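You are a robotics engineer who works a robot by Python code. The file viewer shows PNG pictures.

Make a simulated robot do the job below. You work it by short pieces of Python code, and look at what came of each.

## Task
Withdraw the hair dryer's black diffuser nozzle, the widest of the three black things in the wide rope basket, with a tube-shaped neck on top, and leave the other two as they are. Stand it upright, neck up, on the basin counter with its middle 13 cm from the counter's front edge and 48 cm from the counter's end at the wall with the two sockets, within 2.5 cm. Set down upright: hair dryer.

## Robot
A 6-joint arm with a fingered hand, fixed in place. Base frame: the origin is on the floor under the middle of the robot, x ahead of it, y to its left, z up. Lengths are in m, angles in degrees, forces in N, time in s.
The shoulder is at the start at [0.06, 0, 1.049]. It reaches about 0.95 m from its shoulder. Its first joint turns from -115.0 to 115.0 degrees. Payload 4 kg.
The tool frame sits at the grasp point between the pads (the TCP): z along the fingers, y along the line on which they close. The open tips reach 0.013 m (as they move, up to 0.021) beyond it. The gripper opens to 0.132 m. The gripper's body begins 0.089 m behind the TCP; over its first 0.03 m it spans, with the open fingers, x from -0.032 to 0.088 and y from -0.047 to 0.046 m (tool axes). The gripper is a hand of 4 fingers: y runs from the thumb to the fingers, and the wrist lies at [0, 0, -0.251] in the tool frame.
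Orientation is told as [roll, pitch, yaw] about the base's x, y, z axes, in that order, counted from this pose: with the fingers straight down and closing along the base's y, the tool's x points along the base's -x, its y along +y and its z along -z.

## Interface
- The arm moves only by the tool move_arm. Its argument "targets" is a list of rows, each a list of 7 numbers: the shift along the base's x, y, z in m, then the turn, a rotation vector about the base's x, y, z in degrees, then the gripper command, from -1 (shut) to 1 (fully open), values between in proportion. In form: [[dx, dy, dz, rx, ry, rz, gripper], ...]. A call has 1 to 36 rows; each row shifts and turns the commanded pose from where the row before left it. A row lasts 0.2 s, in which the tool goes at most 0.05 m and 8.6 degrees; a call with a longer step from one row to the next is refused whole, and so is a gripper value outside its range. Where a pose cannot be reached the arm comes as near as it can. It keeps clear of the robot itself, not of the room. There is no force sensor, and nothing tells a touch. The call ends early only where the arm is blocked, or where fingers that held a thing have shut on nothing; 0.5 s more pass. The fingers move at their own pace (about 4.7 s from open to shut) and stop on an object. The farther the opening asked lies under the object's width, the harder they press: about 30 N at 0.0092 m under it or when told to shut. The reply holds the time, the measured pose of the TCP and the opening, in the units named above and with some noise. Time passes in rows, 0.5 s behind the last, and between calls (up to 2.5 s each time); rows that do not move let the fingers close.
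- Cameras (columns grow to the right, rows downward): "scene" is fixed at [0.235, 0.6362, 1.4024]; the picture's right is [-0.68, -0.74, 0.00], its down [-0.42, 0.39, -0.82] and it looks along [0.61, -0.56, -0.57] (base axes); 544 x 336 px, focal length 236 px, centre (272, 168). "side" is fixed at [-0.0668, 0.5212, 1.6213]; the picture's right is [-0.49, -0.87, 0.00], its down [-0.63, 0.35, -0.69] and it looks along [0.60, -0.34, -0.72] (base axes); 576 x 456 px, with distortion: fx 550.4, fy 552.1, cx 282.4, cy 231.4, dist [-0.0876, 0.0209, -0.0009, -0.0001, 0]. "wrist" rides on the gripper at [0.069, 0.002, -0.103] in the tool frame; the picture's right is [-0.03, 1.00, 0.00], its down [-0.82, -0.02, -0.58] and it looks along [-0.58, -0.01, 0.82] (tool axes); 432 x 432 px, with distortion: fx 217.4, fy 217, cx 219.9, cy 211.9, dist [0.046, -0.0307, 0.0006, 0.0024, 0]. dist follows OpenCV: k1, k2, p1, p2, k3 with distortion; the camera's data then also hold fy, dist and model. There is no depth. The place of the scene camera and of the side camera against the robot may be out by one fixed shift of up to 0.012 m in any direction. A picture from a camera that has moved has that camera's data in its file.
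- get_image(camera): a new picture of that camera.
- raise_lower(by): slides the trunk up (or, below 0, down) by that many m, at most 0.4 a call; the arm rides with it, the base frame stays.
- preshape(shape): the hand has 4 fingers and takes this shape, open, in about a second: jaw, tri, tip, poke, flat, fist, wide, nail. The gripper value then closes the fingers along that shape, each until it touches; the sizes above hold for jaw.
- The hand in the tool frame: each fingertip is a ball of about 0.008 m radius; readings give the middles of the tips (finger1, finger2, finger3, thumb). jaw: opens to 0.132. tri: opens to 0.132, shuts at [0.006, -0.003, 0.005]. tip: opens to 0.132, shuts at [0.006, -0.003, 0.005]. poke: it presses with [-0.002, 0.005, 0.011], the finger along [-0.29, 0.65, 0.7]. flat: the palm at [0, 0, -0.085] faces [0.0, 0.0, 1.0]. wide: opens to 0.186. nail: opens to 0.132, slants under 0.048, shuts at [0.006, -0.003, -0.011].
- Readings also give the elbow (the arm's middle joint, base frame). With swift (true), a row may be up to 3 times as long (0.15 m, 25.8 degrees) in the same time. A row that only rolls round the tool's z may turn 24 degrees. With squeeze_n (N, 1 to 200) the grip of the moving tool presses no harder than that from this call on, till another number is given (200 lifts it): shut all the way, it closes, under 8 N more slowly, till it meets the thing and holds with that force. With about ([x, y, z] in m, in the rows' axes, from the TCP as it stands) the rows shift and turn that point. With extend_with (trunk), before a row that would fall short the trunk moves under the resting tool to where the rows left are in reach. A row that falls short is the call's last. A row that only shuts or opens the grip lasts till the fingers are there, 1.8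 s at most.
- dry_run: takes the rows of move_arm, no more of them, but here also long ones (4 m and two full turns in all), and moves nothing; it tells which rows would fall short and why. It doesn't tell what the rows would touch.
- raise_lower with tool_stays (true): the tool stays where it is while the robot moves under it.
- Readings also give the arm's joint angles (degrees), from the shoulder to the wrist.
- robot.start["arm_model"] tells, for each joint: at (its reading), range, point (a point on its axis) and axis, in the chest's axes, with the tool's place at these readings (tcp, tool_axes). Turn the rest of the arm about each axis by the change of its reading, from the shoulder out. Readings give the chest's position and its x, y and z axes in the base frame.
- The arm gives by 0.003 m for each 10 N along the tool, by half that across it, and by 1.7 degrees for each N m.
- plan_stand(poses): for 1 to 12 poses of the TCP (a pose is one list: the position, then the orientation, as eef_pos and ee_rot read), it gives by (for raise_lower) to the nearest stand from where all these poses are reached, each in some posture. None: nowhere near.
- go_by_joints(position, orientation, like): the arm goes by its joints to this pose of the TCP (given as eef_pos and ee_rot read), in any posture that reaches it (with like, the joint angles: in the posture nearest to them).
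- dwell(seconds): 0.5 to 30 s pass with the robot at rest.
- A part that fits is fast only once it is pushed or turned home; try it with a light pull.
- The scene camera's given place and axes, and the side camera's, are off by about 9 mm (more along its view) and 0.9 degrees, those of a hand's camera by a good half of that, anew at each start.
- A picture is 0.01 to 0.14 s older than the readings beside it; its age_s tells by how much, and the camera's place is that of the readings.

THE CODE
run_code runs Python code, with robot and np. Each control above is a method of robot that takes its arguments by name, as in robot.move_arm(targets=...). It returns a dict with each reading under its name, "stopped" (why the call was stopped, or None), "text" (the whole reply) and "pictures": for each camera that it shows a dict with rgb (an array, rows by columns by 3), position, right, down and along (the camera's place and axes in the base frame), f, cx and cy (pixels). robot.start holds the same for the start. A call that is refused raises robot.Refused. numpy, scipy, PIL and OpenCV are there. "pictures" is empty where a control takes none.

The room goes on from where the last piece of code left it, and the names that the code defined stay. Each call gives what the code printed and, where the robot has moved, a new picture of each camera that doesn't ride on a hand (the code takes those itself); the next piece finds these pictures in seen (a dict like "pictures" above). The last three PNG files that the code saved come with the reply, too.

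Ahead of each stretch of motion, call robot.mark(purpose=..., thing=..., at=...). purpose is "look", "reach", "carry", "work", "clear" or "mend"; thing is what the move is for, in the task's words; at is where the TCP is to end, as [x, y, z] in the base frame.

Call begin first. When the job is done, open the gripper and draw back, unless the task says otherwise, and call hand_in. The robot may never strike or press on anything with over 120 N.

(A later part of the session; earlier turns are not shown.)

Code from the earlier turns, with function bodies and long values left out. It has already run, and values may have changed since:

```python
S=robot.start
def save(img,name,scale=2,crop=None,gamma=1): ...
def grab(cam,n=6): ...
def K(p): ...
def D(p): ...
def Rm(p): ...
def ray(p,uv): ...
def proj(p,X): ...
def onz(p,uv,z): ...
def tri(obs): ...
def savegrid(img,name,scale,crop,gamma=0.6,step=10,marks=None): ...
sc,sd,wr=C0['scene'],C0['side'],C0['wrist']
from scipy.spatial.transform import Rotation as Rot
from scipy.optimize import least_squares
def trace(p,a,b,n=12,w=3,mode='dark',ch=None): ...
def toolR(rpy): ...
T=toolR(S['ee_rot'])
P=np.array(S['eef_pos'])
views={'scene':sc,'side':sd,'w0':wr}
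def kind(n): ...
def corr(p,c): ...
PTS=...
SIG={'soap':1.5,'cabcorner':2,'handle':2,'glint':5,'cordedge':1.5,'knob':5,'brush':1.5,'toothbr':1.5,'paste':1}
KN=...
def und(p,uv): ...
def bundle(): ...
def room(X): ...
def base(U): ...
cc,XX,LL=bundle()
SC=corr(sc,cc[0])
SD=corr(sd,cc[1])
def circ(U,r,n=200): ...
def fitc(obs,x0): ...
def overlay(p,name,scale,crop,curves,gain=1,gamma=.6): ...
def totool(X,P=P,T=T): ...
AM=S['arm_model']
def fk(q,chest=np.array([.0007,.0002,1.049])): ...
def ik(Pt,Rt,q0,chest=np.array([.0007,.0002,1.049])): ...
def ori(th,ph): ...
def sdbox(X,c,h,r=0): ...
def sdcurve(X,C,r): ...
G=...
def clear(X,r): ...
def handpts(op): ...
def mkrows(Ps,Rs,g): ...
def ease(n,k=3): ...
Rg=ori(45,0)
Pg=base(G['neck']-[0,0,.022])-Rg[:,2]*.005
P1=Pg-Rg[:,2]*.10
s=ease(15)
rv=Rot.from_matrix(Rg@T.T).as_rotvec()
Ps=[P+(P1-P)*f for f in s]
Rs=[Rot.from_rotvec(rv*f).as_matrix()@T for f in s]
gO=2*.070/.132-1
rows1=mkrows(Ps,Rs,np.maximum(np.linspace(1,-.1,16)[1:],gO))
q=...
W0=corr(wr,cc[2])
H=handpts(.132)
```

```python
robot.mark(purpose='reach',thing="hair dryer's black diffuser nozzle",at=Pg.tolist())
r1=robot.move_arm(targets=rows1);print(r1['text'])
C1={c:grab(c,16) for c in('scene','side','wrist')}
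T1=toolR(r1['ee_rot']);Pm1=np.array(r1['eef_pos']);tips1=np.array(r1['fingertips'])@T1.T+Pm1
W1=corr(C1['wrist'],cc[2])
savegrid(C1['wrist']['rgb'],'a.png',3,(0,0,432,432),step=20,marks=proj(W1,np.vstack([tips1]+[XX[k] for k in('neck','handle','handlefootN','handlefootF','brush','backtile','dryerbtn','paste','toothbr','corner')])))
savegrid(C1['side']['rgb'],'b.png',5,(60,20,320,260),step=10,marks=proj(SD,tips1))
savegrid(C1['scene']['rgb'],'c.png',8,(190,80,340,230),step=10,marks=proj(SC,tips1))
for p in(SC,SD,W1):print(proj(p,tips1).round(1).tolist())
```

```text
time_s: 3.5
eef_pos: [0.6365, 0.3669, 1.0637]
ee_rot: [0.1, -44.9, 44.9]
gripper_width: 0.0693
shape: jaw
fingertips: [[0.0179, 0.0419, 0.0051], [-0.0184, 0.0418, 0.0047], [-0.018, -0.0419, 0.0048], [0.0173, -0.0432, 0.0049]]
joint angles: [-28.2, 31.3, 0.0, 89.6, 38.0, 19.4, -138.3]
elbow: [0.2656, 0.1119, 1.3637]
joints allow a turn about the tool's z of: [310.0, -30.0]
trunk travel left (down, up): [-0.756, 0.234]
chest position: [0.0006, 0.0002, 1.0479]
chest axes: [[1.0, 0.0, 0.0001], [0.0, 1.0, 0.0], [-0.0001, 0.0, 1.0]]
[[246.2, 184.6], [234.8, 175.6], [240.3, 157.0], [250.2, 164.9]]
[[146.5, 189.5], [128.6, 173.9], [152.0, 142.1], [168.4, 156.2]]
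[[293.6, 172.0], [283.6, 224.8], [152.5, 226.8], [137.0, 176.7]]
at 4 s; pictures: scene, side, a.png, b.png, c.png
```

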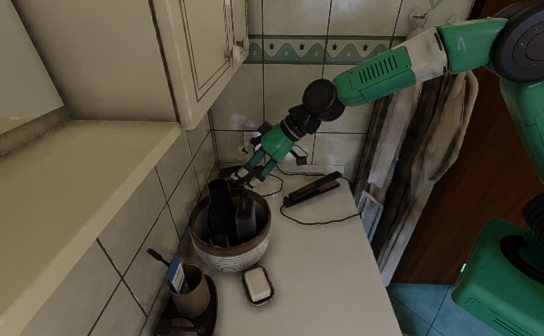

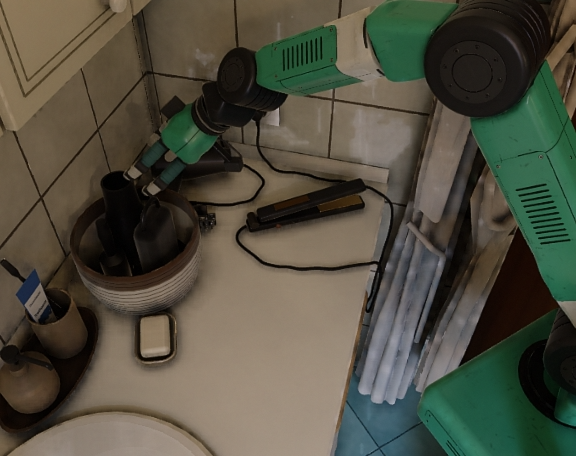

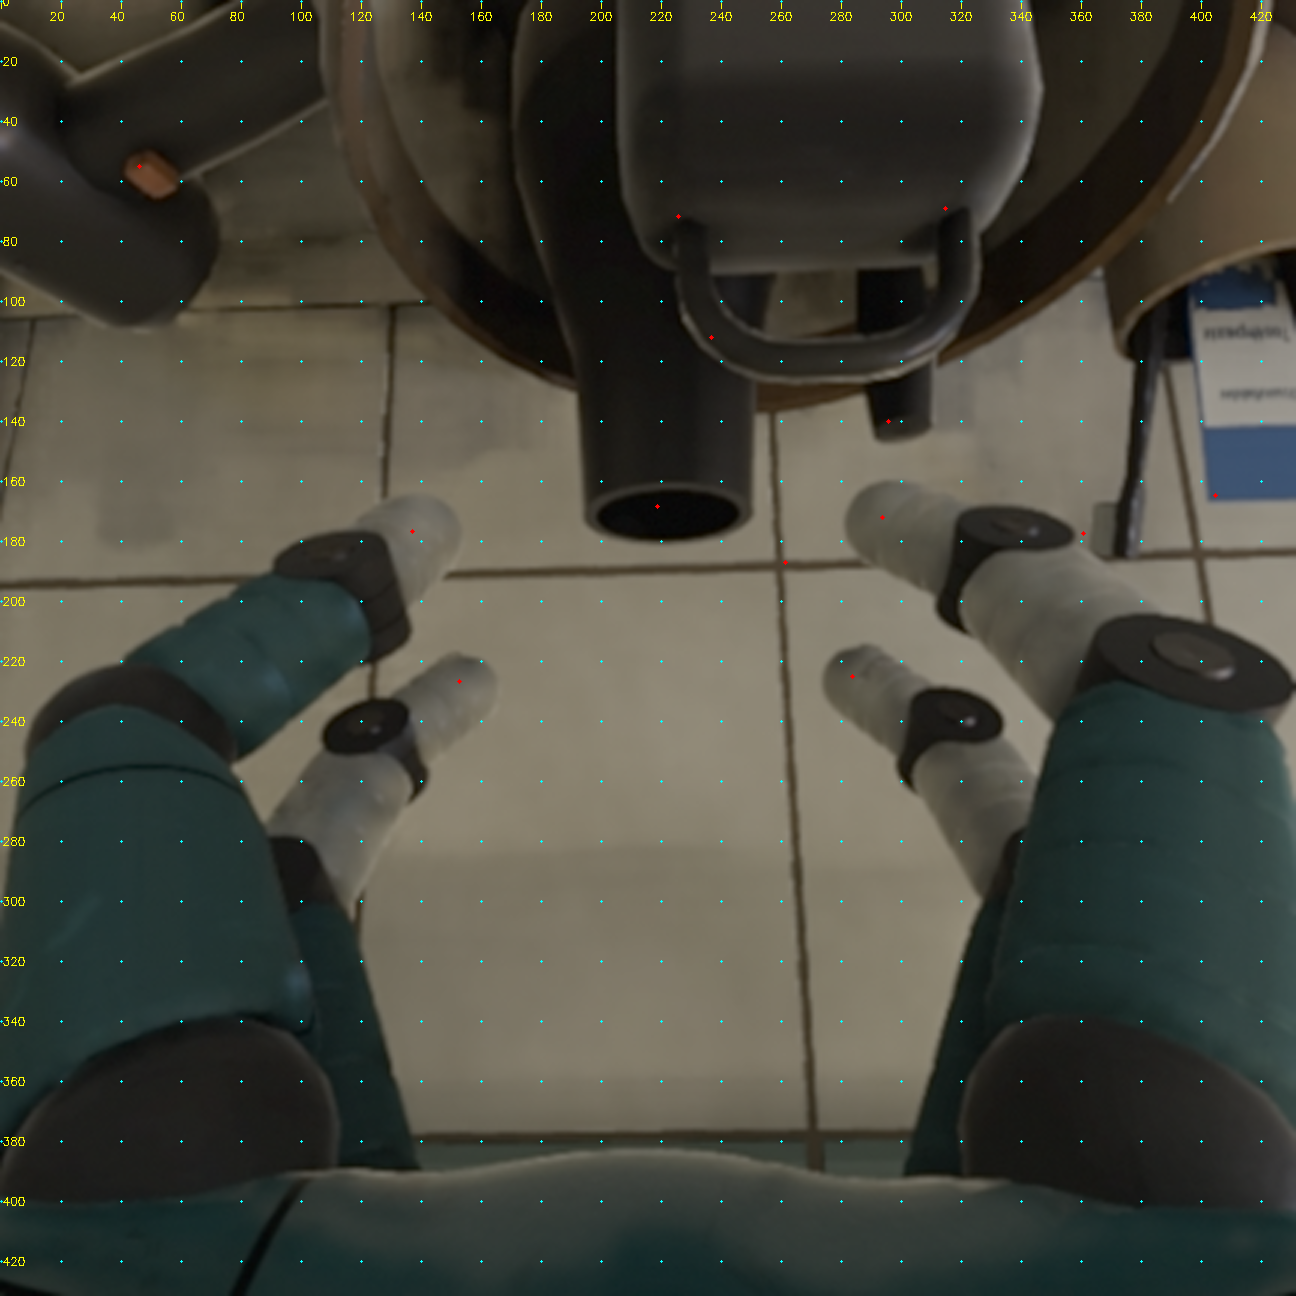

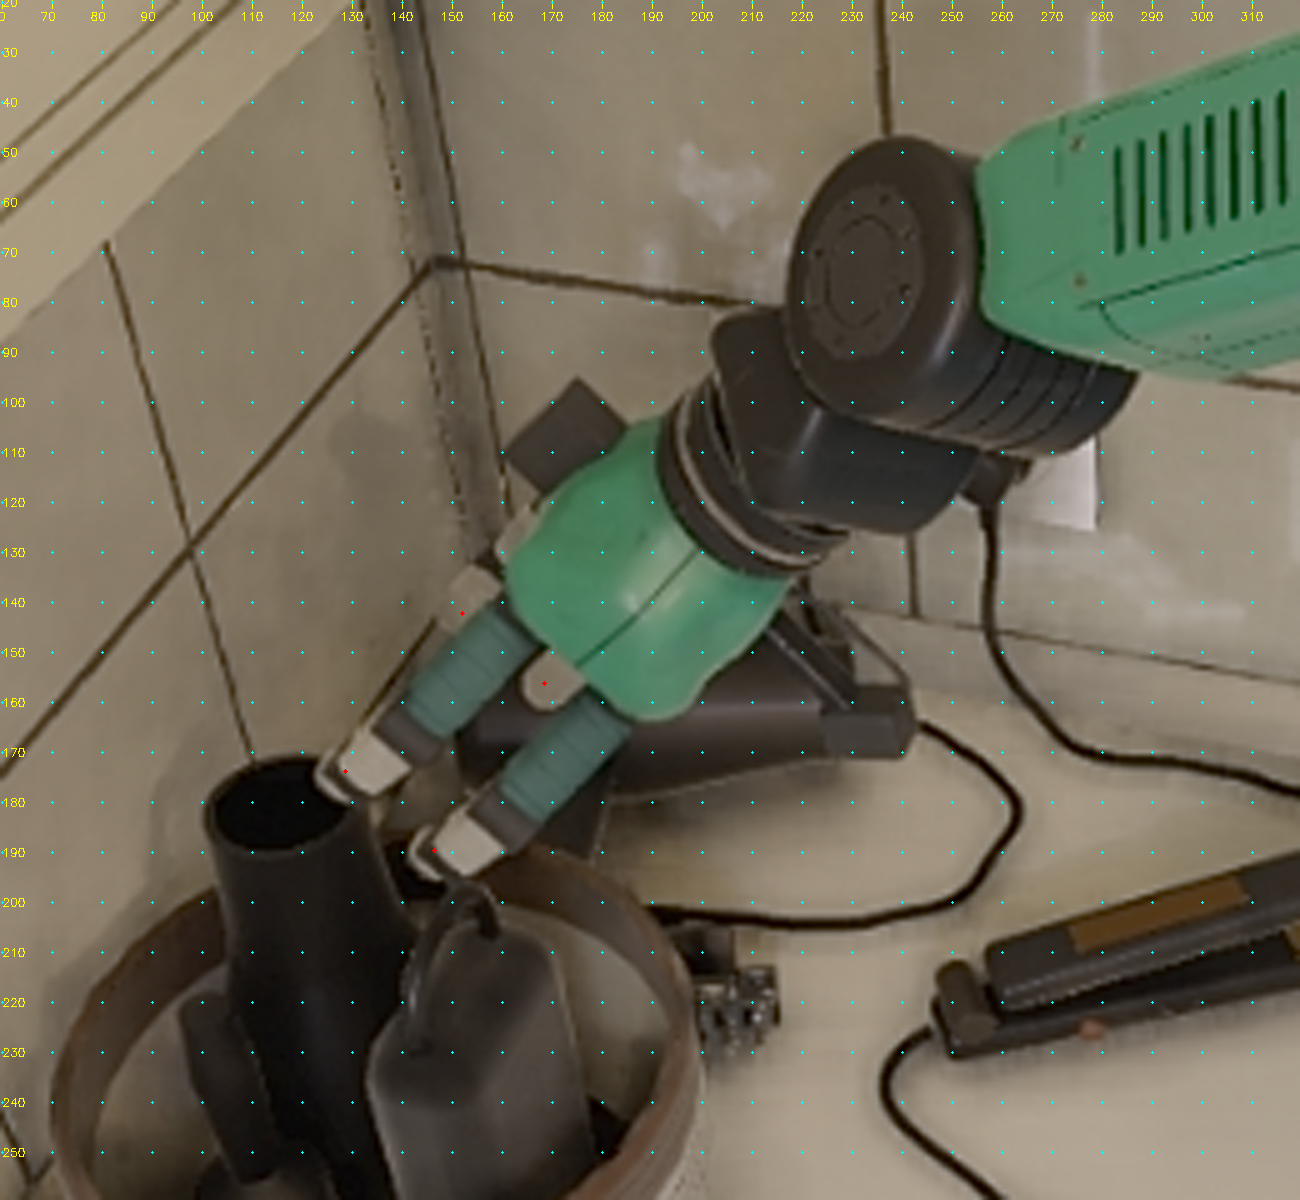

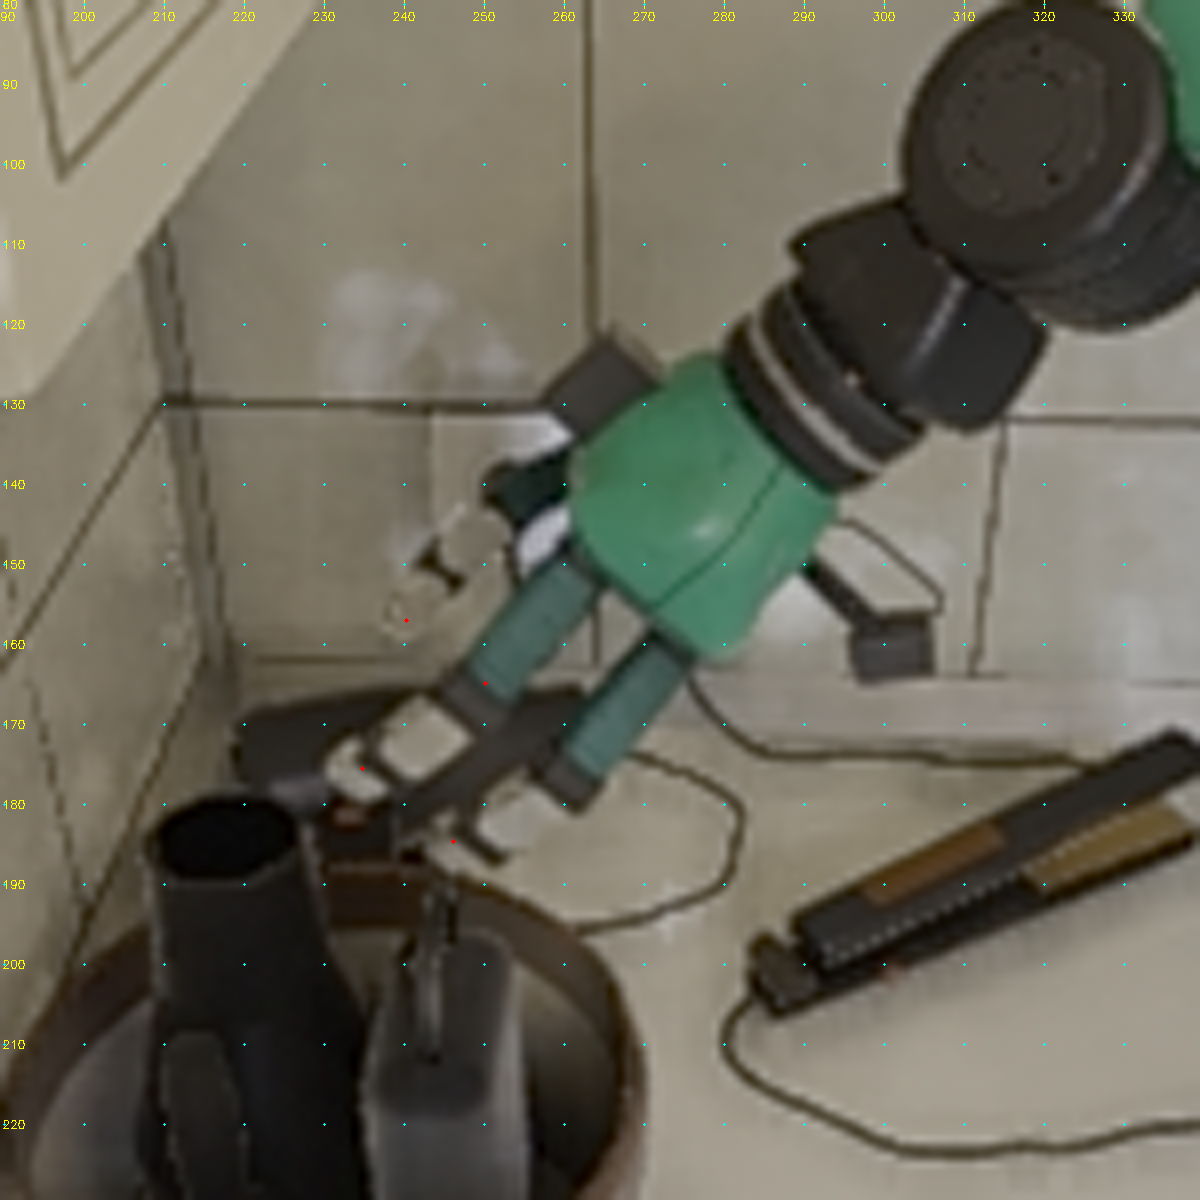

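```python
views['w1']=C1['wrist'];w1=C1['wrist']
PTS['neck']['w1']=(222.5,170.7);PTS['backtile']['w1']=(259.5,188.3);PTS['dryerbtn']['w1']=(50.5,58.5);SIG['dryerbtn']=1.5
PTS['handlefootN']['w1']=(316.5,72);PTS['handlefootF']['w1']=(229,75.5);SIG['handlefootN']=SIG['handlefootF']=1.5
PTS['brush']['w1']=(300.3,142.5);PTS['paste']['w1']=(402.3,166)
KN+=[('side',tips1[3],(168.5,156.7)),('side',tips1[0],(146.6,190.5)),('side',tips1[1],(128,174.8)),('scene',tips1[2],(240.7,156.5)),('scene',tips1[1],(234,175.8)),('scene',tips1[0],(246.3,185)),
('w1',tips1[0],(295.5,173.5)),('w1',tips1[1],(286,227)),('w1',tips1[2],(153.5,229)),('w1',tips1[3],(138.5,178))]
cc,XX,LL=bundle()
SC=corr(sc,cc[0]);SD=corr(sd,cc[1]);W1=corr(w1,cc[2])
def onu(p,uv,u):
    o,d=ray(p,uv);o=room(o);d=room(d);return o+d*(u-o[0])/d[0]
def onv(p,uv,v):
    o,d=ray(p,uv);o=room(o);d=room(d);return o+d*(v-o[1])/d[1]
up=room(XX['handlefootN'])[0];un=room(XX['neck'])[0]
print('loop centre line',[onu(W1,uv,up).round(4) for uv in[(230,92),(237,110),(252,119),(275,120.5),(298,118),(313,107),(319,90)]])
print('loop width',onu(W1,(275,113),up).round(4),onu(W1,(275,128),up).round(4))
print('diffuser edge',[onu(W1,uv,un).round(4) for uv in[(194.3,171),(250.7,170),(192,128),(251.5,130),(187,105),(171.5,50),(170.5,35),(174,5)]])
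print('brush',[onu(W1,uv,room(XX['brush'])[0]).round(4) for uv in[(290.5,143),(310,141),(285,100),(309,100)]])
print('pouch sides',[onu(W1,uv,up).round(4) for uv in[(205,40),(347,30),(340,55)]])
for nm,a,b in [('box corner1',(175,95),(265.5,120.5)),('box corner2',(160.5,110),(257,129)),('flange',(202,85),(288,109.5)),('wristcap',(232,74),(317.5,94))]:
    X,r=tri([(SD,a),(SC,b)]);print(nm,totool(X,Pm1,T1).round(3),r)
def ontx(p,uv,x):
    o,d=ray(p,uv);o=totool(o,Pm1,T1);d=d@T1;return o+d*(x-o[0])/d[0]
print('knuckles',[ontx(W1,uv,.029).round(3) for uv in[(397,217),(337,174),(111,184),(45,232)]])
savegrid(np.clip(w1['rgb'][::-1,::-1]*3,0,255),'a.png',4,(30,230,330,432),step=20)
```

```text
cost 32.987603413321466 358 98
[[-6.36  5.14 -7.08 -0.17 -0.2   0.05]
 [-3.48 -4.68  7.71  0.11 -0.07 -0.01]
 [-1.32 -0.68 -0.09  0.1  -0.48 -0.01]]
tileA [ 0.7301 -0.0446  1.0016] uv [ 0.4847 -0.5477  1.0016] [2.9 2.  2.5] {'scene': [-0.1, -0.4], 'side': [-0.0, 0.2], 'w0': [-0.0, -0.1]}
tileB [0.8684 0.0977 1.0032] uv [ 0.6831 -0.545   1.0032] [3.5 2.  2.6] {'scene': [0.4, -0.2], 'side': [-0.4, -0.1], 'w0': [-0.1, -0.3]}
redbtn [0.6192 0.1465 0.8311] uv [ 0.5414 -0.3343  0.8311] [2.5 1.7 3.1] {'scene': [-0.4, 0.4], 'side': [0.3, -0.3], 'w0': [0.1, -0.2]}
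neck [0.685  0.4204 1.0152] uv [ 0.7816 -0.1871  1.0152] [1.2 1.  0.9] {'scene': [0.4, 0.4], 'side': [-0.2, 0.3], 'w1': [-0.2, 0.3]}
soap [0.4968 0.4552 0.8303] uv [ 0.6732 -0.0294  0.8303] [ 8.7  3.1 13.5] {'scene': [0.0, -0.1], 'side': [-0.0, 0.1]}
cabcorner [0.506  0.5359 1.2735] uv [0.7367 0.0212 1.2735] [8.3 2.2 4.9] {'scene': [-0.0, -0.0], 'side': [0.0, 0.0]}
cabin [0.5207 0.5126 1.3003] uv [ 0.7306 -0.0057  1.3003] [4.5 1.4 2.5] {'scene': [-0.1, -0.2], 'side': [0.1, 0.1]}
cabin2 [0.5308 0.5036 1.3116] uv [ 0.7315 -0.0192  1.3116] [4.5 1.4 2.4] {'scene': [-0.0, -0.0], 'side': [0.0, 0.0]}
dryerbtn [0.8083 0.2963 0.8896] uv [ 0.7811 -0.3621  0.8896] [8.1 1.4 6.3] {'scene': [0.7, 0.4], 'side': [-0.6, -0.3], 'w1': [-0.1, -0.1]}
backtile [0.7286 0.5425 0.9995] uv [ 0.8987 -0.1316  0.9995] [1.5 1.4 1.2] {'scene': [-0.0, 0.3], 'side': [-0.0, -0.8], 'w1': [0.3, -0.4]}
corner [1.0128 0.2509 1.0069] uv [ 0.8936 -0.5388  1.0069] [11.7  4.1  6.7] {'scene': [-0.2, -0.3], 'side': [0.1, 0.2]}
handle [0.6284 0.3774 1.0045] uv [ 0.7112 -0.1774  1.0045] [14.9  5.5 13.7] {'scene': [-0.0, -0.1], 'side': [0.0, 0.1]}
handlefootN [0.5917 0.4112 0.979 ] uv [ 0.7091 -0.1277  0.979 ] [1.2 1.8 1.8] {'scene': [0.0, -0.1], 'side': [-0.1, -0.0], 'w1': [0.0, -0.0]}
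handlefootF [0.6303 0.3727 0.9793] uv [ 0.7092 -0.1822  0.9793] [1.9 1.7 2.3] {'scene': [0.0, -0.3], 'side': [-0.2, -0.1], 'w1': [0.0, -0.1]}
brush [0.6309 0.4687 0.9915] uv [ 0.7775 -0.1147  0.9915] [1.7 2.  1.8] {'scene': [0.7, 0.9], 'side': [-0.1, 0.0], 'w1': [-0.2, 0.3]}
glint [0.6095 0.4419 0.8864] uv [ 0.7435 -0.1186  0.8864] [40.2 11.4 46.5] {'scene': [0.1, 0.4], 'side': [0.0, -0.3]}
cordedge [0.4532 0.0279 0.8179] uv [ 0.3402 -0.3007  0.8179] [3.  2.9 5.3] {'scene': [0.1, -0.6], 'side': [-0.1, 0.4], 'w0': [-0.0, 0.1]}
toothbr [0.6211 0.6258 0.9948] uv [0.8817 0.0033 0.9948] [15.1  2.4 14.4] {'scene': [0.1, 0.6], 'side': [0.0, -0.5]}
paste [0.5729 0.5862 1.0008] uv [0.8197 0.0094 1.0008] [1.2 1.5 1.2] {'scene': [-0.2, -0.3], 'side': [0.0, -0.0], 'w1': [0.1, -0.1]}
knob [0.635  0.3666 1.3298] uv [ 0.7082 -0.1898  1.3298] [22.9  9.4  9.1] {'scene': [-0.1, -0.1], 'side': [0.0, 0.0]}
H1 [ 0.6652 -0.1152  0.9976] [0.9547 0.1753 0.9989] [ 0.3889 -0.5519  0.9976] [ 0.799  -0.5511  0.9989]
VA [ 0.731  -0.0446  0.86  ] [ 0.7316 -0.0458  1.2   ] [ 0.4853 -0.5484  0.86  ] [ 0.485  -0.5497  1.2   ]
VB [0.8712 0.0972 0.86  ] [0.8724 0.0968 1.2   ] [ 0.6847 -0.5473  0.86  ] [ 0.6854 -0.5484  1.2   ]
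UP [ 0.6356 -0.1416  0.8481] [0.8695 0.0955 0.8501] [ 0.3493 -0.5495  0.8481] [ 0.6824 -0.5473  0.8501]
FE [ 0.6239 -0.1361  0.8072] [0.1526 0.3326 0.8077] [ 0.3449 -0.5374  0.8072] [0.3431 0.1273 0.8077]
loop centre line [array([ 0.7091, -0.1819,  0.9909]), array([ 0.7091, -0.1779,  1.0032]), array([ 0.7091, -0.169 ,  1.0095]), array([ 0.7091, -0.1551,  1.011 ]), array([ 0.7091, -0.1413,  1.0099]), array([ 0.7091, -0.1318,  1.0029]), array([ 0.7091, -0.1272,  0.9916])]
loop width [ 0.7091 -0.1549  1.006 ] [ 0.7091 -0.1554  1.0159]
diffuser edge [array([ 0.7816, -0.2134,  1.0146]), array([ 0.7816, -0.1606,  1.015 ]), array([ 0.7816, -0.2156,  0.971 ]), array([ 0.7816, -0.1582,  0.9747]), array([ 0.7816, -0.2205,  0.9465]), array([ 0.7816, -0.2368,  0.884 ]), array([ 0.7816, -0.2381,  0.8659]), array([ 0.7816, -0.2353,  0.8279])]
brush [array([ 0.7775, -0.1235,  0.9914]), array([ 0.7775, -0.1056,  0.99  ]), array([ 0.7775, -0.1258,  0.9473]), array([ 0.7775, -0.1032,  0.9482])]
pouch sides [array([ 0.7091, -0.1972,  0.953 ]), array([ 0.7091, -0.1052,  0.9486]), array([ 0.7091, -0.1119,  0.9674])]
box corner1 [-0.051 -0.016 -0.127] [array([0.1, 0.3]), array([-0.1, -0.2])]
box corner2 [-0.053  0.003 -0.105] [array([-0.4, -0.8]), array([0.3, 0.5])]
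flange [-0.038 -0.004 -0.184] [array([0.1, 0.3]), array([-0.1, -0.2])]
wristcap [-0.028  0.024 -0.252] [array([-0.2, -0.4]), array([0.1, 0.2])]
knuckles [array([ 0.029,  0.055, -0.05 ]), array([ 0.029,  0.05 , -0.02 ]), array([ 0.029, -0.042, -0.025]), array([ 0.029, -0.05 , -0.054])]
at 4 s; pictures: a.png
```

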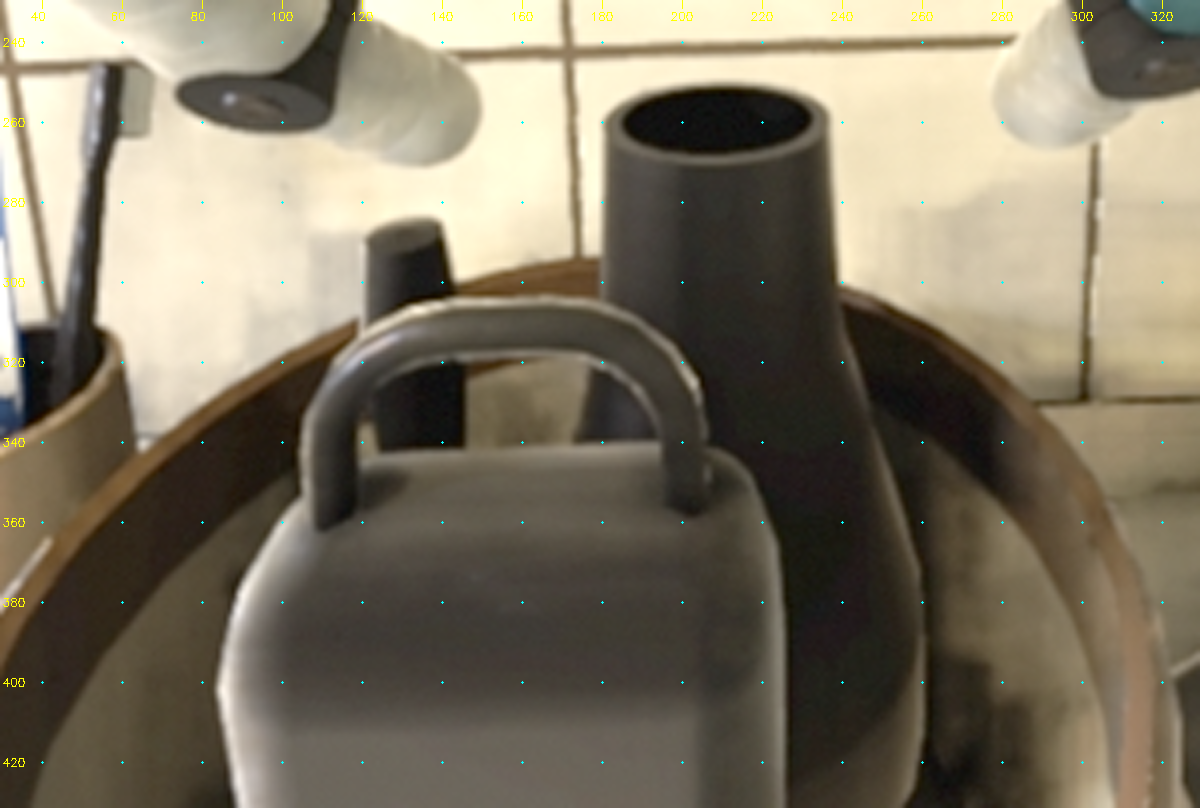

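```python
rimfit=fitc([(SD,[(70,243),(78,217),(100,198),(140,186),(160,187),(180,194),(195,211),(198.5,228),(190,251),(170,268),(150,277),(125,281),(100,278),(80,267)]),(SC,[(188.5,222),(197,203),(207,196),(235,187.5),(250,190),(262,197),(269.5,212),(266,226),(250,242),(228,249.5),(205,246),(192,235)]),(W1,[(107,10),(112,45),(126,80),(145,104),(170,121),(258,137),(280,135),(320,119),(360,94),(400,50)])],[.76,-.17,.95,.11]);print(rimfit)
G=dict(neck=room(XX['neck']),pouch=np.array([.709,-.153,.979]),brush=room(XX['brush']),rim=rimfit[0][:3])
lp=np.array([[.7091,-.1822,.979]]+[onu(W1,uv,up) for uv in[(230,92),(237,110),(252,119),(275,120.5),(298,118),(313,107),(319,90)]]+[[.7091,-.1277,.979]])
LOOP=np.vstack([np.linspace(a,b,8) for a,b in zip(lp[:-1],lp[1:])])
def handpts(op):
    y=op/2+.008;pts=[]
    for sx in(-1,1):
        for sy in(-1,1):
            ch=np.array([[.018*sx,sy*y,.005,.008],[.018*sx,sy*(y+.007),-.017,.0105],[.018*sx,sy*.054,-.048,.012],[.018*sx,sy*.028,-.088,.011]])
            for a,b in zip(ch[:-1],ch[1:]): pts+= [a+(b-a)*f for f in np.linspace(0,1,10)]
    for x in np.linspace(-.035,.035,4):
        for yy in np.linspace(-.046,.046,5):
            for z in(-.089,-.11,-.138): pts.append([x,yy,z,0])
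    for z in np.linspace(-.15,-.25,6): pts.append([0,0,z,.042])
    for yy in(-.02,0,.02):
        pts.append([.075,yy,-.11,.018])
        for z in np.linspace(-.105,-.13,6): pts.append([-.053,yy,z,0])
    return np.array(pts)
def clear(X,r):
    p=G['pouch'];b=G['brush'];m=G['rim'];t2=np.linspace(0,2*np.pi,120)
    return {k:round(float((v-r).min())*1000) for k,v in dict(pouch=sdbox(X,[p[0],p[1],p[2]-.08],[.022,.046,.08],.008),
      loop=sdcurve(X,LOOP,.0045),
      brush=sdcurve(X,b-np.outer(np.linspace(.005,.1,30),[0,0,1]),.011),
      rim=sdcurve(X,m+np.c_[.11*np.cos(t2),.11*np.sin(t2),0*t2-.003],.005),
      cab=np.minimum(sdbox(X,[.83,-.2,1.573],[.1,.5,.3]),sdbox(X,[.72,-.23,1.33],[.025,.06,.02]))).items()}
for th,ph,dz in[(45,0,.022),(45,0,.020),(46,-3,.021),(47,-3,.021),(45,-5,.021),(46,-6,.021)]:
    R=ori(th,ph);H=handpts(.069);tcp=base(G['neck']-[0,0,dz])-R[:,2]*.005
    X=room(H[:,:3]@R.T+tcp);cl=[clear(X-room(R[:,2])*b,H[:,3]) for b in np.linspace(0,.08,9)]
    a={k:min(c[k] for c in cl) for k in cl[0]};a['cab']=clear(X+[.004,0,.13],H[:,3])['cab'];print(th,ph,dz,a)
print([onu(SD,uv,.731).round(3) for uv in[(18,127),(80,69),(128,23)]],[onu(SC,uv,.731).round(3) for uv in[(194,128),(210,107),(229,81)]])
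```

```text
(array([ 0.7503, -0.1567,  0.9389,  0.1118]), array([-3.7, -2.6, -1.9, -0.2,  0.6,  1.3, -0.2,  1.4,  4.4,  4.3,  4.3,
        3.1,  2.1,  0.5, -2.8, -0.9, -2.9,  1.7, -0.9, -3.9, -6.4, -6.8,
       -3.1,  0.8,  0.2, -1.8,  1. ,  0.7,  1.9,  3.1,  1.7,  1.3,  6.3,
        1.3, -0.3, -3.4]))
45 0 0.022 {'pouch': 20, 'loop': 5, 'brush': 11, 'rim': 44, 'cab': 17}
45 0 0.02 {'pouch': 22, 'loop': 7, 'brush': 11, 'rim': 45, 'cab': 15}
46 -3 0.021 {'pouch': 24, 'loop': 9, 'brush': 9, 'rim': 45, 'cab': 15}
47 -3 0.021 {'pouch': 24, 'loop': 10, 'brush': 9, 'rim': 46, 'cab': 14}
45 -5 0.021 {'pouch': 24, 'loop': 9, 'brush': 8, 'rim': 46, 'cab': 16}
46 -6 0.021 {'pouch': 25, 'loop': 11, 'brush': 7, 'rim': 46, 'cab': 15}
[array([0.731, 0.018, 1.277]), array([ 0.731, -0.111,  1.274]), array([ 0.731, -0.242,  1.273])] [array([0.731, 0.022, 1.275]), array([ 0.731, -0.056,  1.274]), array([ 0.731, -0.211,  1.273])]
at 4 s; pictures: none, as the robot has not moved
```

```python
Pc=P1.copy();Rc=Rg.copy()   # commanded pose so far
Rg=ori(45.5,-4);Pg=base(G['neck']-[0,0,.022])-Rg[:,2]*.005
def line(P0,R0_,P1_,R1_,n,k=2):
    s=ease(n,k);rv=Rot.from_matrix(R1_@R0_.T).as_rotvec()
    return [P0+(P1_-P0)*f for f in s],[Rot.from_rotvec(rv*f).as_matrix()@R0_ for f in s]
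print('offset so far',(Pm1-Pc).round(4))
Ps,Rs=line(Pc,Rc,Pg,Rg,7)
H=handpts(.069);print([min(clear(room(H[:,:3]@b.T+a),H[:,3]).values()) for a,b in zip(Ps,Rs)])
robot.mark(purpose='reach',thing="hair dryer's black diffuser nozzle",at=Pg.tolist())
r2=robot.move_arm(targets=mkrows(Ps,Rs,gO));print(r2['text'],Pg);Pc=Pg.copy();Rc=Rg.copy()
C2={c:grab(c,12) for c in('scene','side','wrist')}
T2=toolR(r2['ee_rot']);Pm2=np.array(r2['eef_pos']);tips2=np.array(r2['fingertips'])@T2.T+Pm2;print(room(tips2).round(4))
W2=corr(C2['wrist'],cc[2])
overlay(W2,'a.png',2.5,(0,0,432,432),[circ(G['neck'],.026),base(LOOP),circ(G['brush'],.009,60)],2)
savegrid(C2['side']['rgb'],'b.png',6,(60,130,220,290),step=10,marks=proj(SD,tips2))
savegrid(C2['scene']['rgb'],'c.png',9,(185,140,295,250),step=10,marks=proj(SC,tips2))
```

```text
offset so far [ 0.0003 -0.0006 -0.0005]
[26, 20, 11, 9, 8, 9, 9, 8]
time_s: 5.3
eef_pos: [0.6817, 0.4181, 0.9964]
ee_rot: [-0.2, -44.4, 41.1]
gripper_width: 0.0693
shape: jaw
fingertips: [[0.0179, 0.0419, 0.0051], [-0.0184, 0.0418, 0.0047], [-0.018, -0.0419, 0.0048], [0.0173, -0.0432, 0.0049]]
joint angles: [-31.9, 44.4, 0.0, 77.3, 24.4, 15.5, -120.3]
elbow: [0.3119, 0.1589, 1.2989]
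joints allow a turn about the tool's z of: [290.0, -50.0]
trunk travel left (down, up): [-0.756, 0.234]
chest position: [0.0008, 0.0002, 1.0479]
chest axes: [[1.0, 0.0, -0.0001], [0.0, 1.0, -0.0001], [0.0001, 0.0001, 1.0]] [0.68238785 0.41807582 0.99678446]
[[ 0.7714 -0.144   0.9801]
 [ 0.797  -0.1458  1.0058]
 [ 0.7909 -0.2293  1.0057]
 [ 0.7657 -0.2289  0.9809]]
at 5 s; pictures: scene, side, a.png, b.png, c.png
```

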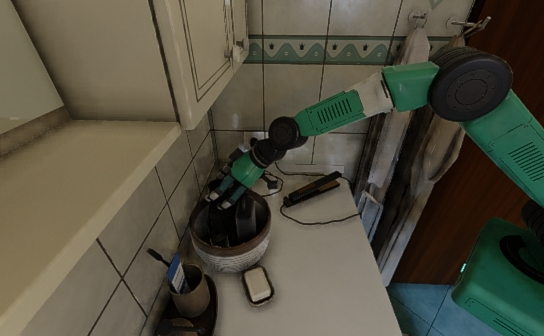

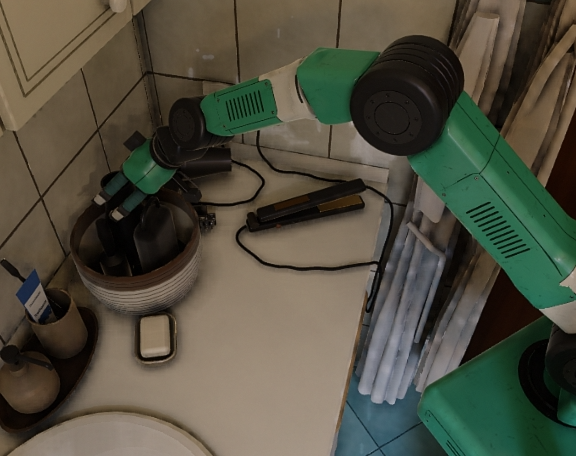

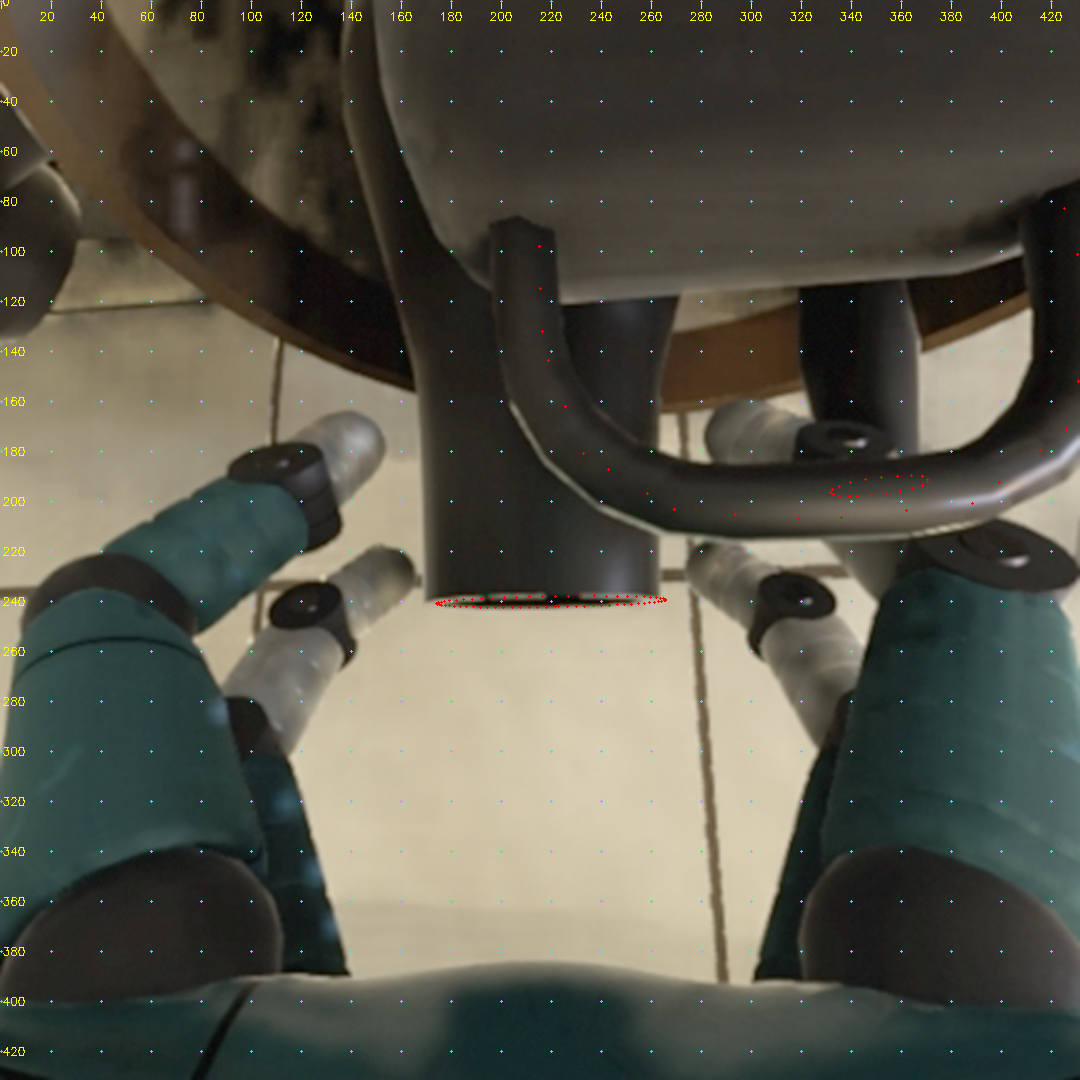

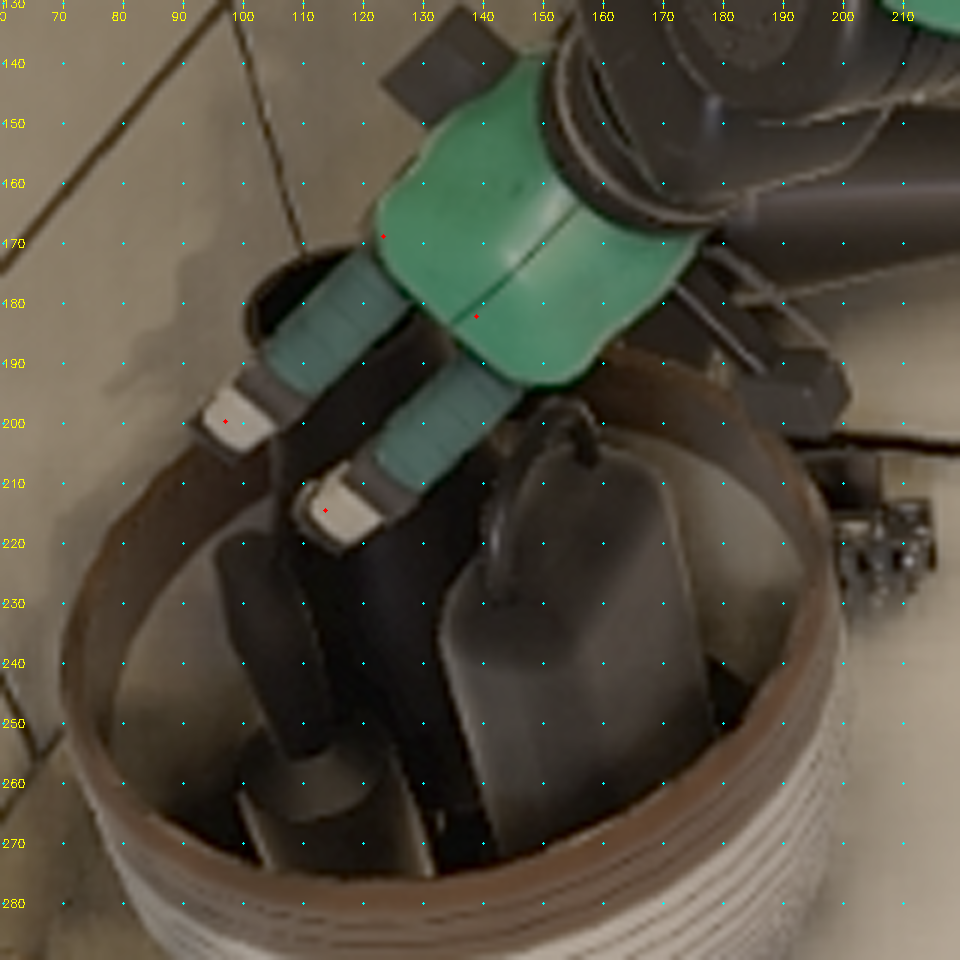

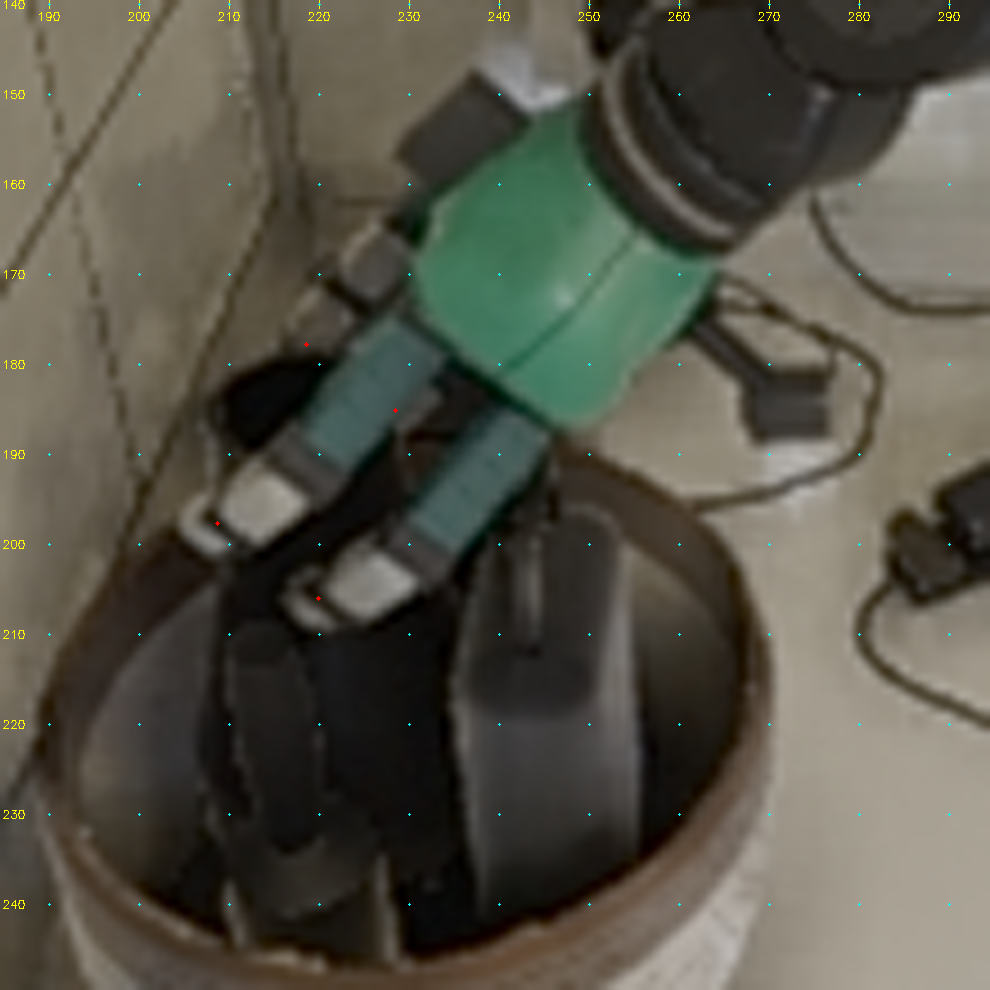

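```python
r3=robot.move_arm(targets=[[0,0,0,0,0,0,-1]],squeeze_n=12);print(r3['text'])
C3={c:grab(c,10) for c in('scene','side','wrist')}
W3=corr(C3['wrist'],cc[2])
overlay(W3,'a.png',2.5,(0,0,432,432),[circ(G['neck'],.026)],2)
savegrid(C3['side']['rgb'],'b.png',6,(60,130,220,290),step=10)
savegrid(C3['scene']['rgb'],'c.png',9,(185,140,295,250),step=10)
```

```text
time_s: 7.0
eef_pos: [0.6813, 0.4177, 0.9963]
ee_rot: [-0.3, -44.3, 41.3]
gripper_width: 0.0495
shape: jaw
fingertips: [[0.0181, 0.0322, 0.0048], [-0.0176, 0.0317, 0.0047], [-0.0183, -0.0333, 0.0048], [0.0186, -0.0324, 0.0056]]
joint angles: [-31.9, 44.4, 0.0, 77.4, 24.2, 15.6, -120.1]
elbow: [0.3119, 0.1589, 1.2989]
joints allow a turn about the tool's z of: [290.0, -50.0]
trunk travel left (down, up): [-0.756, 0.234]
chest position: [0.0007, 0.0002, 1.0479]
chest axes: [[1.0, 0.0, 0.0], [0.0, 1.0, 0.0], [0.0, 0.0, 1.0]]
at 7 s; pictures: scene, side, a.png, b.png, c.png
```

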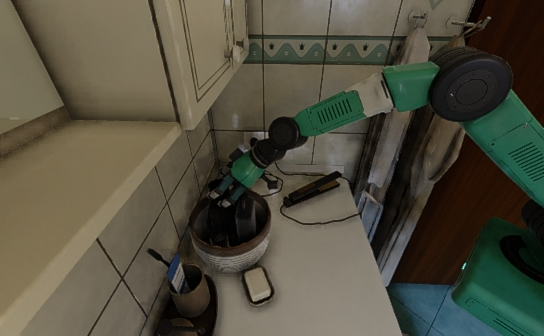

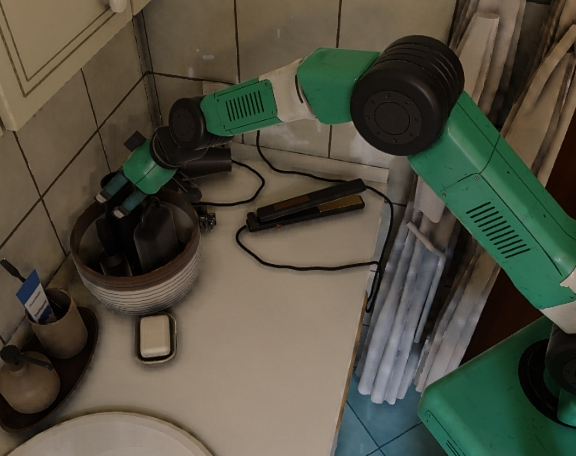

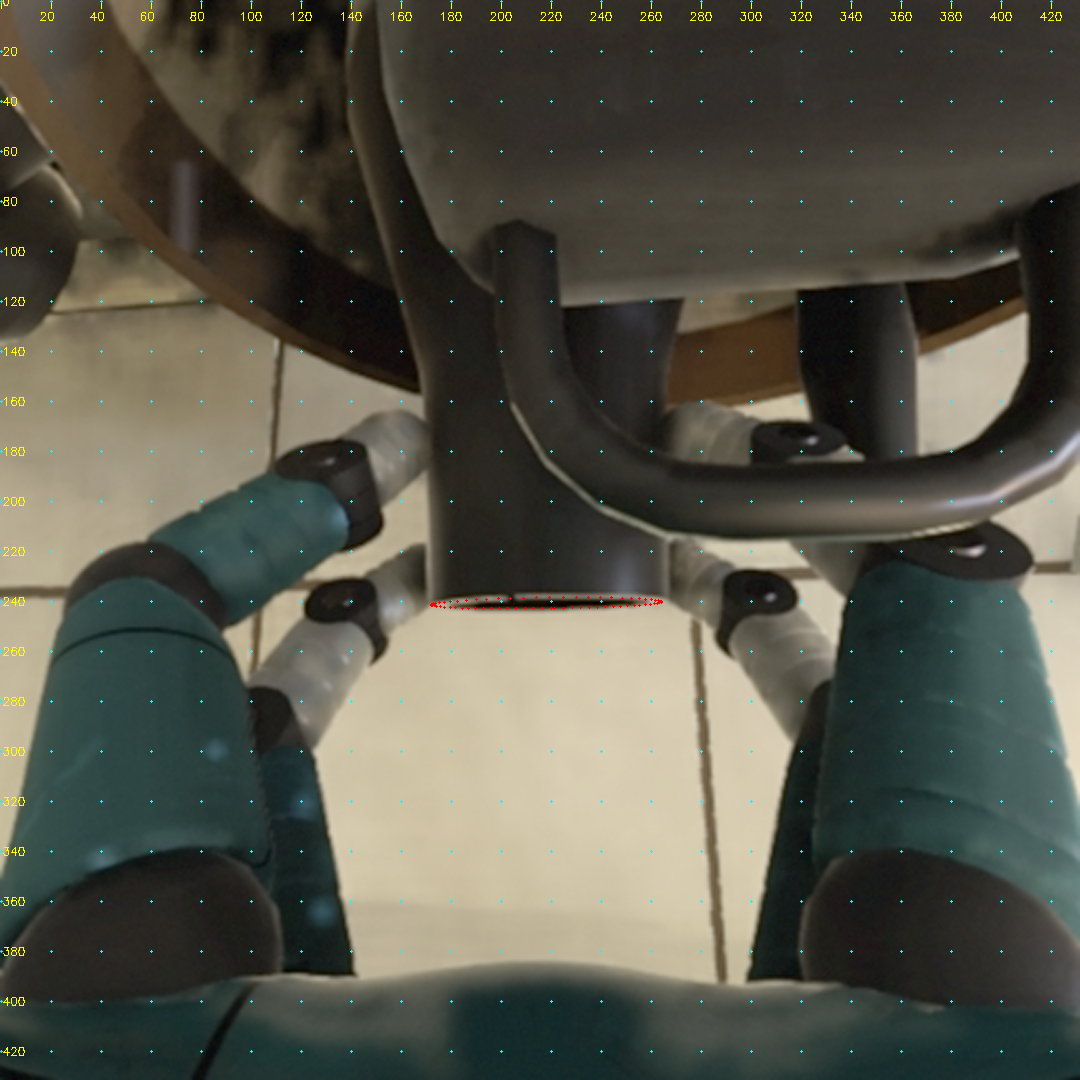

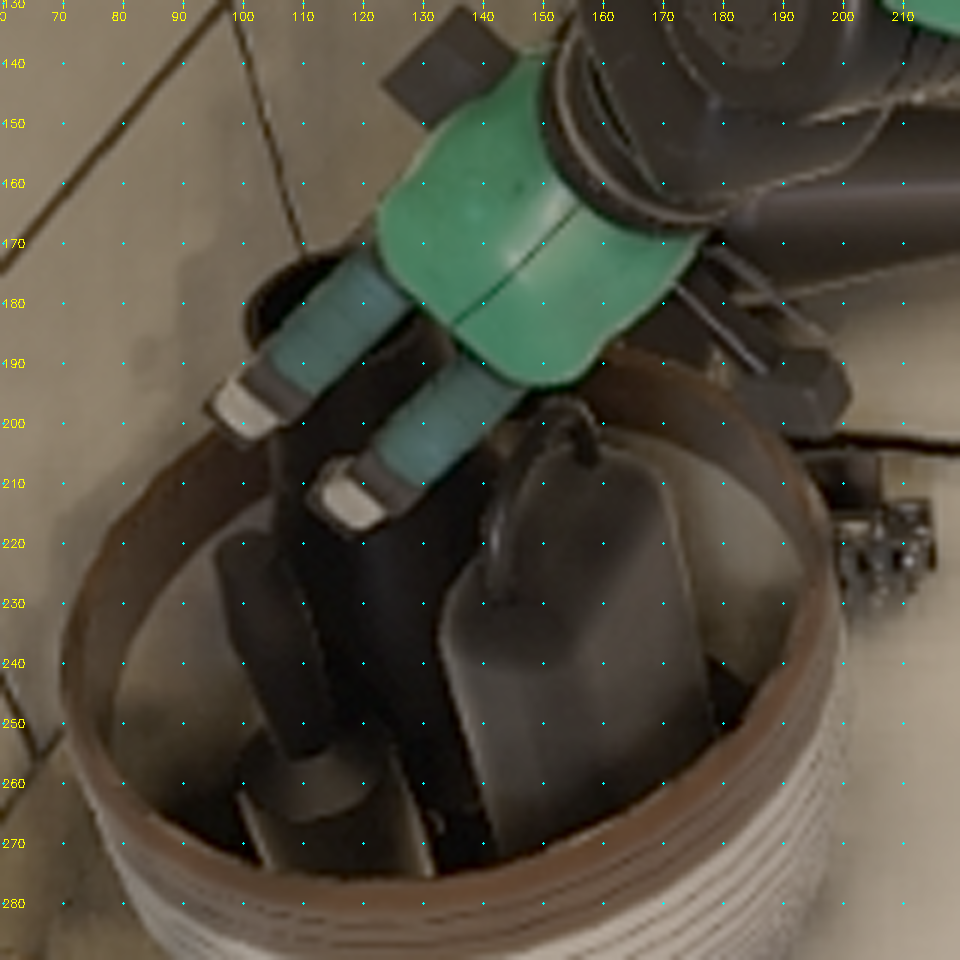

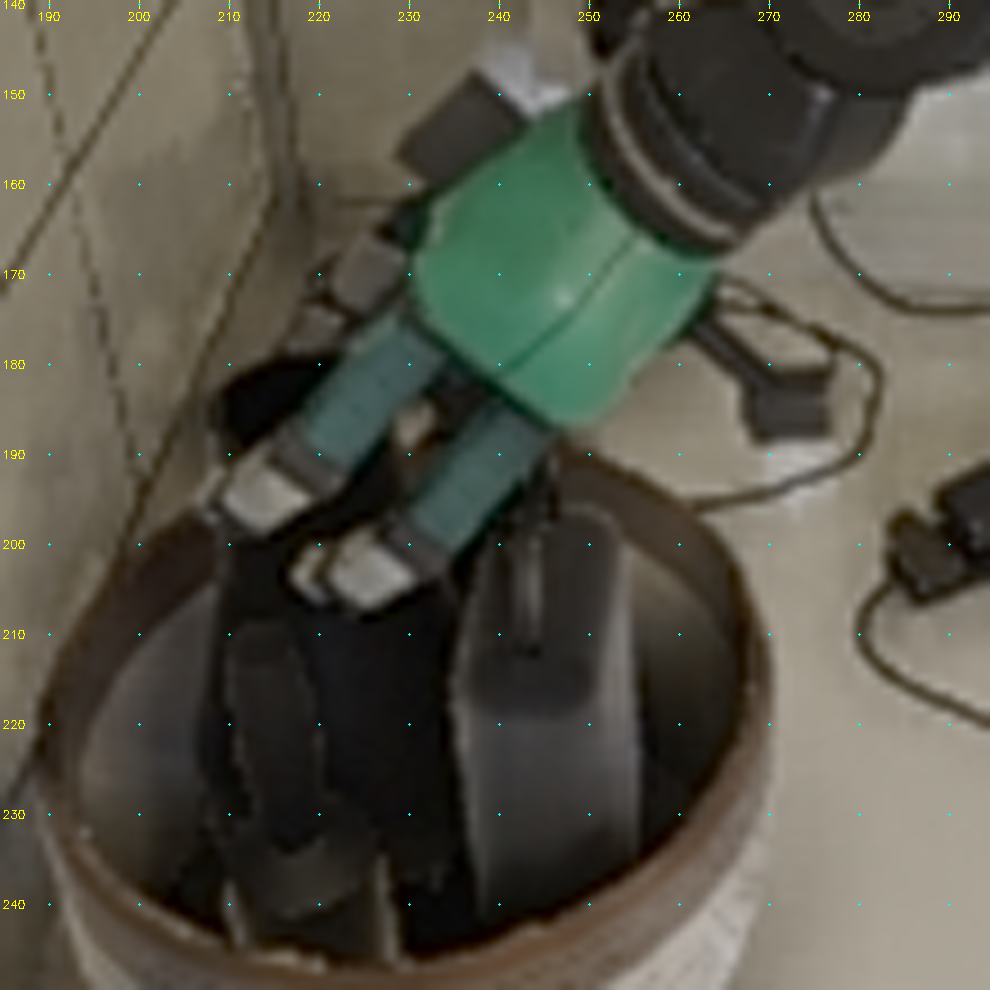

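```python
TG=np.array([.474,-.068,.808])
robot.mark(purpose='carry',thing="hair dryer's black diffuser nozzle",at=base([TG[0]-.003,TG[1],.990]).tolist())
dz=np.array([0,.006,.018,.036,.056,.076,.092,.10]);dr=np.array([0,.1,.35,.65,.85,1,1,1])
Ps=[Pc+base([.004*a,-.008*a,b]) for a,b in zip(dr,dz)]
r4=robot.move_arm(targets=mkrows(Ps,[Rc]*len(Ps),-1));print(r4['text']);Pc=Ps[-1]
C4={c:grab(c,12) for c in('scene','side','wrist')}
W4=corr(C4['wrist'],cc[2])
N4=G['neck']+[.004,-.008,.10]
prof=[(0,.026),(.05,.029),(.135,.049),(.165,.049),(.2,.04)]
cur=[circ(N4-[0,0,h],r) for h,r in prof]
overlay(W4,'a.png',2.5,(0,0,432,432),cur,2)
overlay(corr(C4['side'],cc[1]),'b.png',6,(50,100,220,290),cur,2)
overlay(corr(C4['scene'],cc[0]),'c.png',7,(175,100,295,260),cur,2)
```

```text
time_s: 8.9
eef_pos: [0.6899, 0.415, 1.0972]
ee_rot: [-0.2, -44.4, 41.1]
gripper_width: 0.0495
shape: jaw
fingertips: [[0.0181, 0.0322, 0.0048], [-0.0176, 0.0317, 0.0047], [-0.0183, -0.0333, 0.0048], [0.0186, -0.0324, 0.0056]]
joint angles: [-31.1, 40.4, 0.0, 65.3, 13.4, 31.0, -108.8]
elbow: [0.3018, 0.1458, 1.3231]
joints allow a turn about the tool's z of: [280.0, -60.0]
trunk travel left (down, up): [-0.756, 0.234]
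chest position: [0.0007, 0.0002, 1.0479]
chest axes: [[1.0, 0.0, 0.0], [0.0, 1.0, 0.0], [0.0, 0.0, 1.0]]
at 9 s; pictures: scene, side, a.png, b.png, c.png
```

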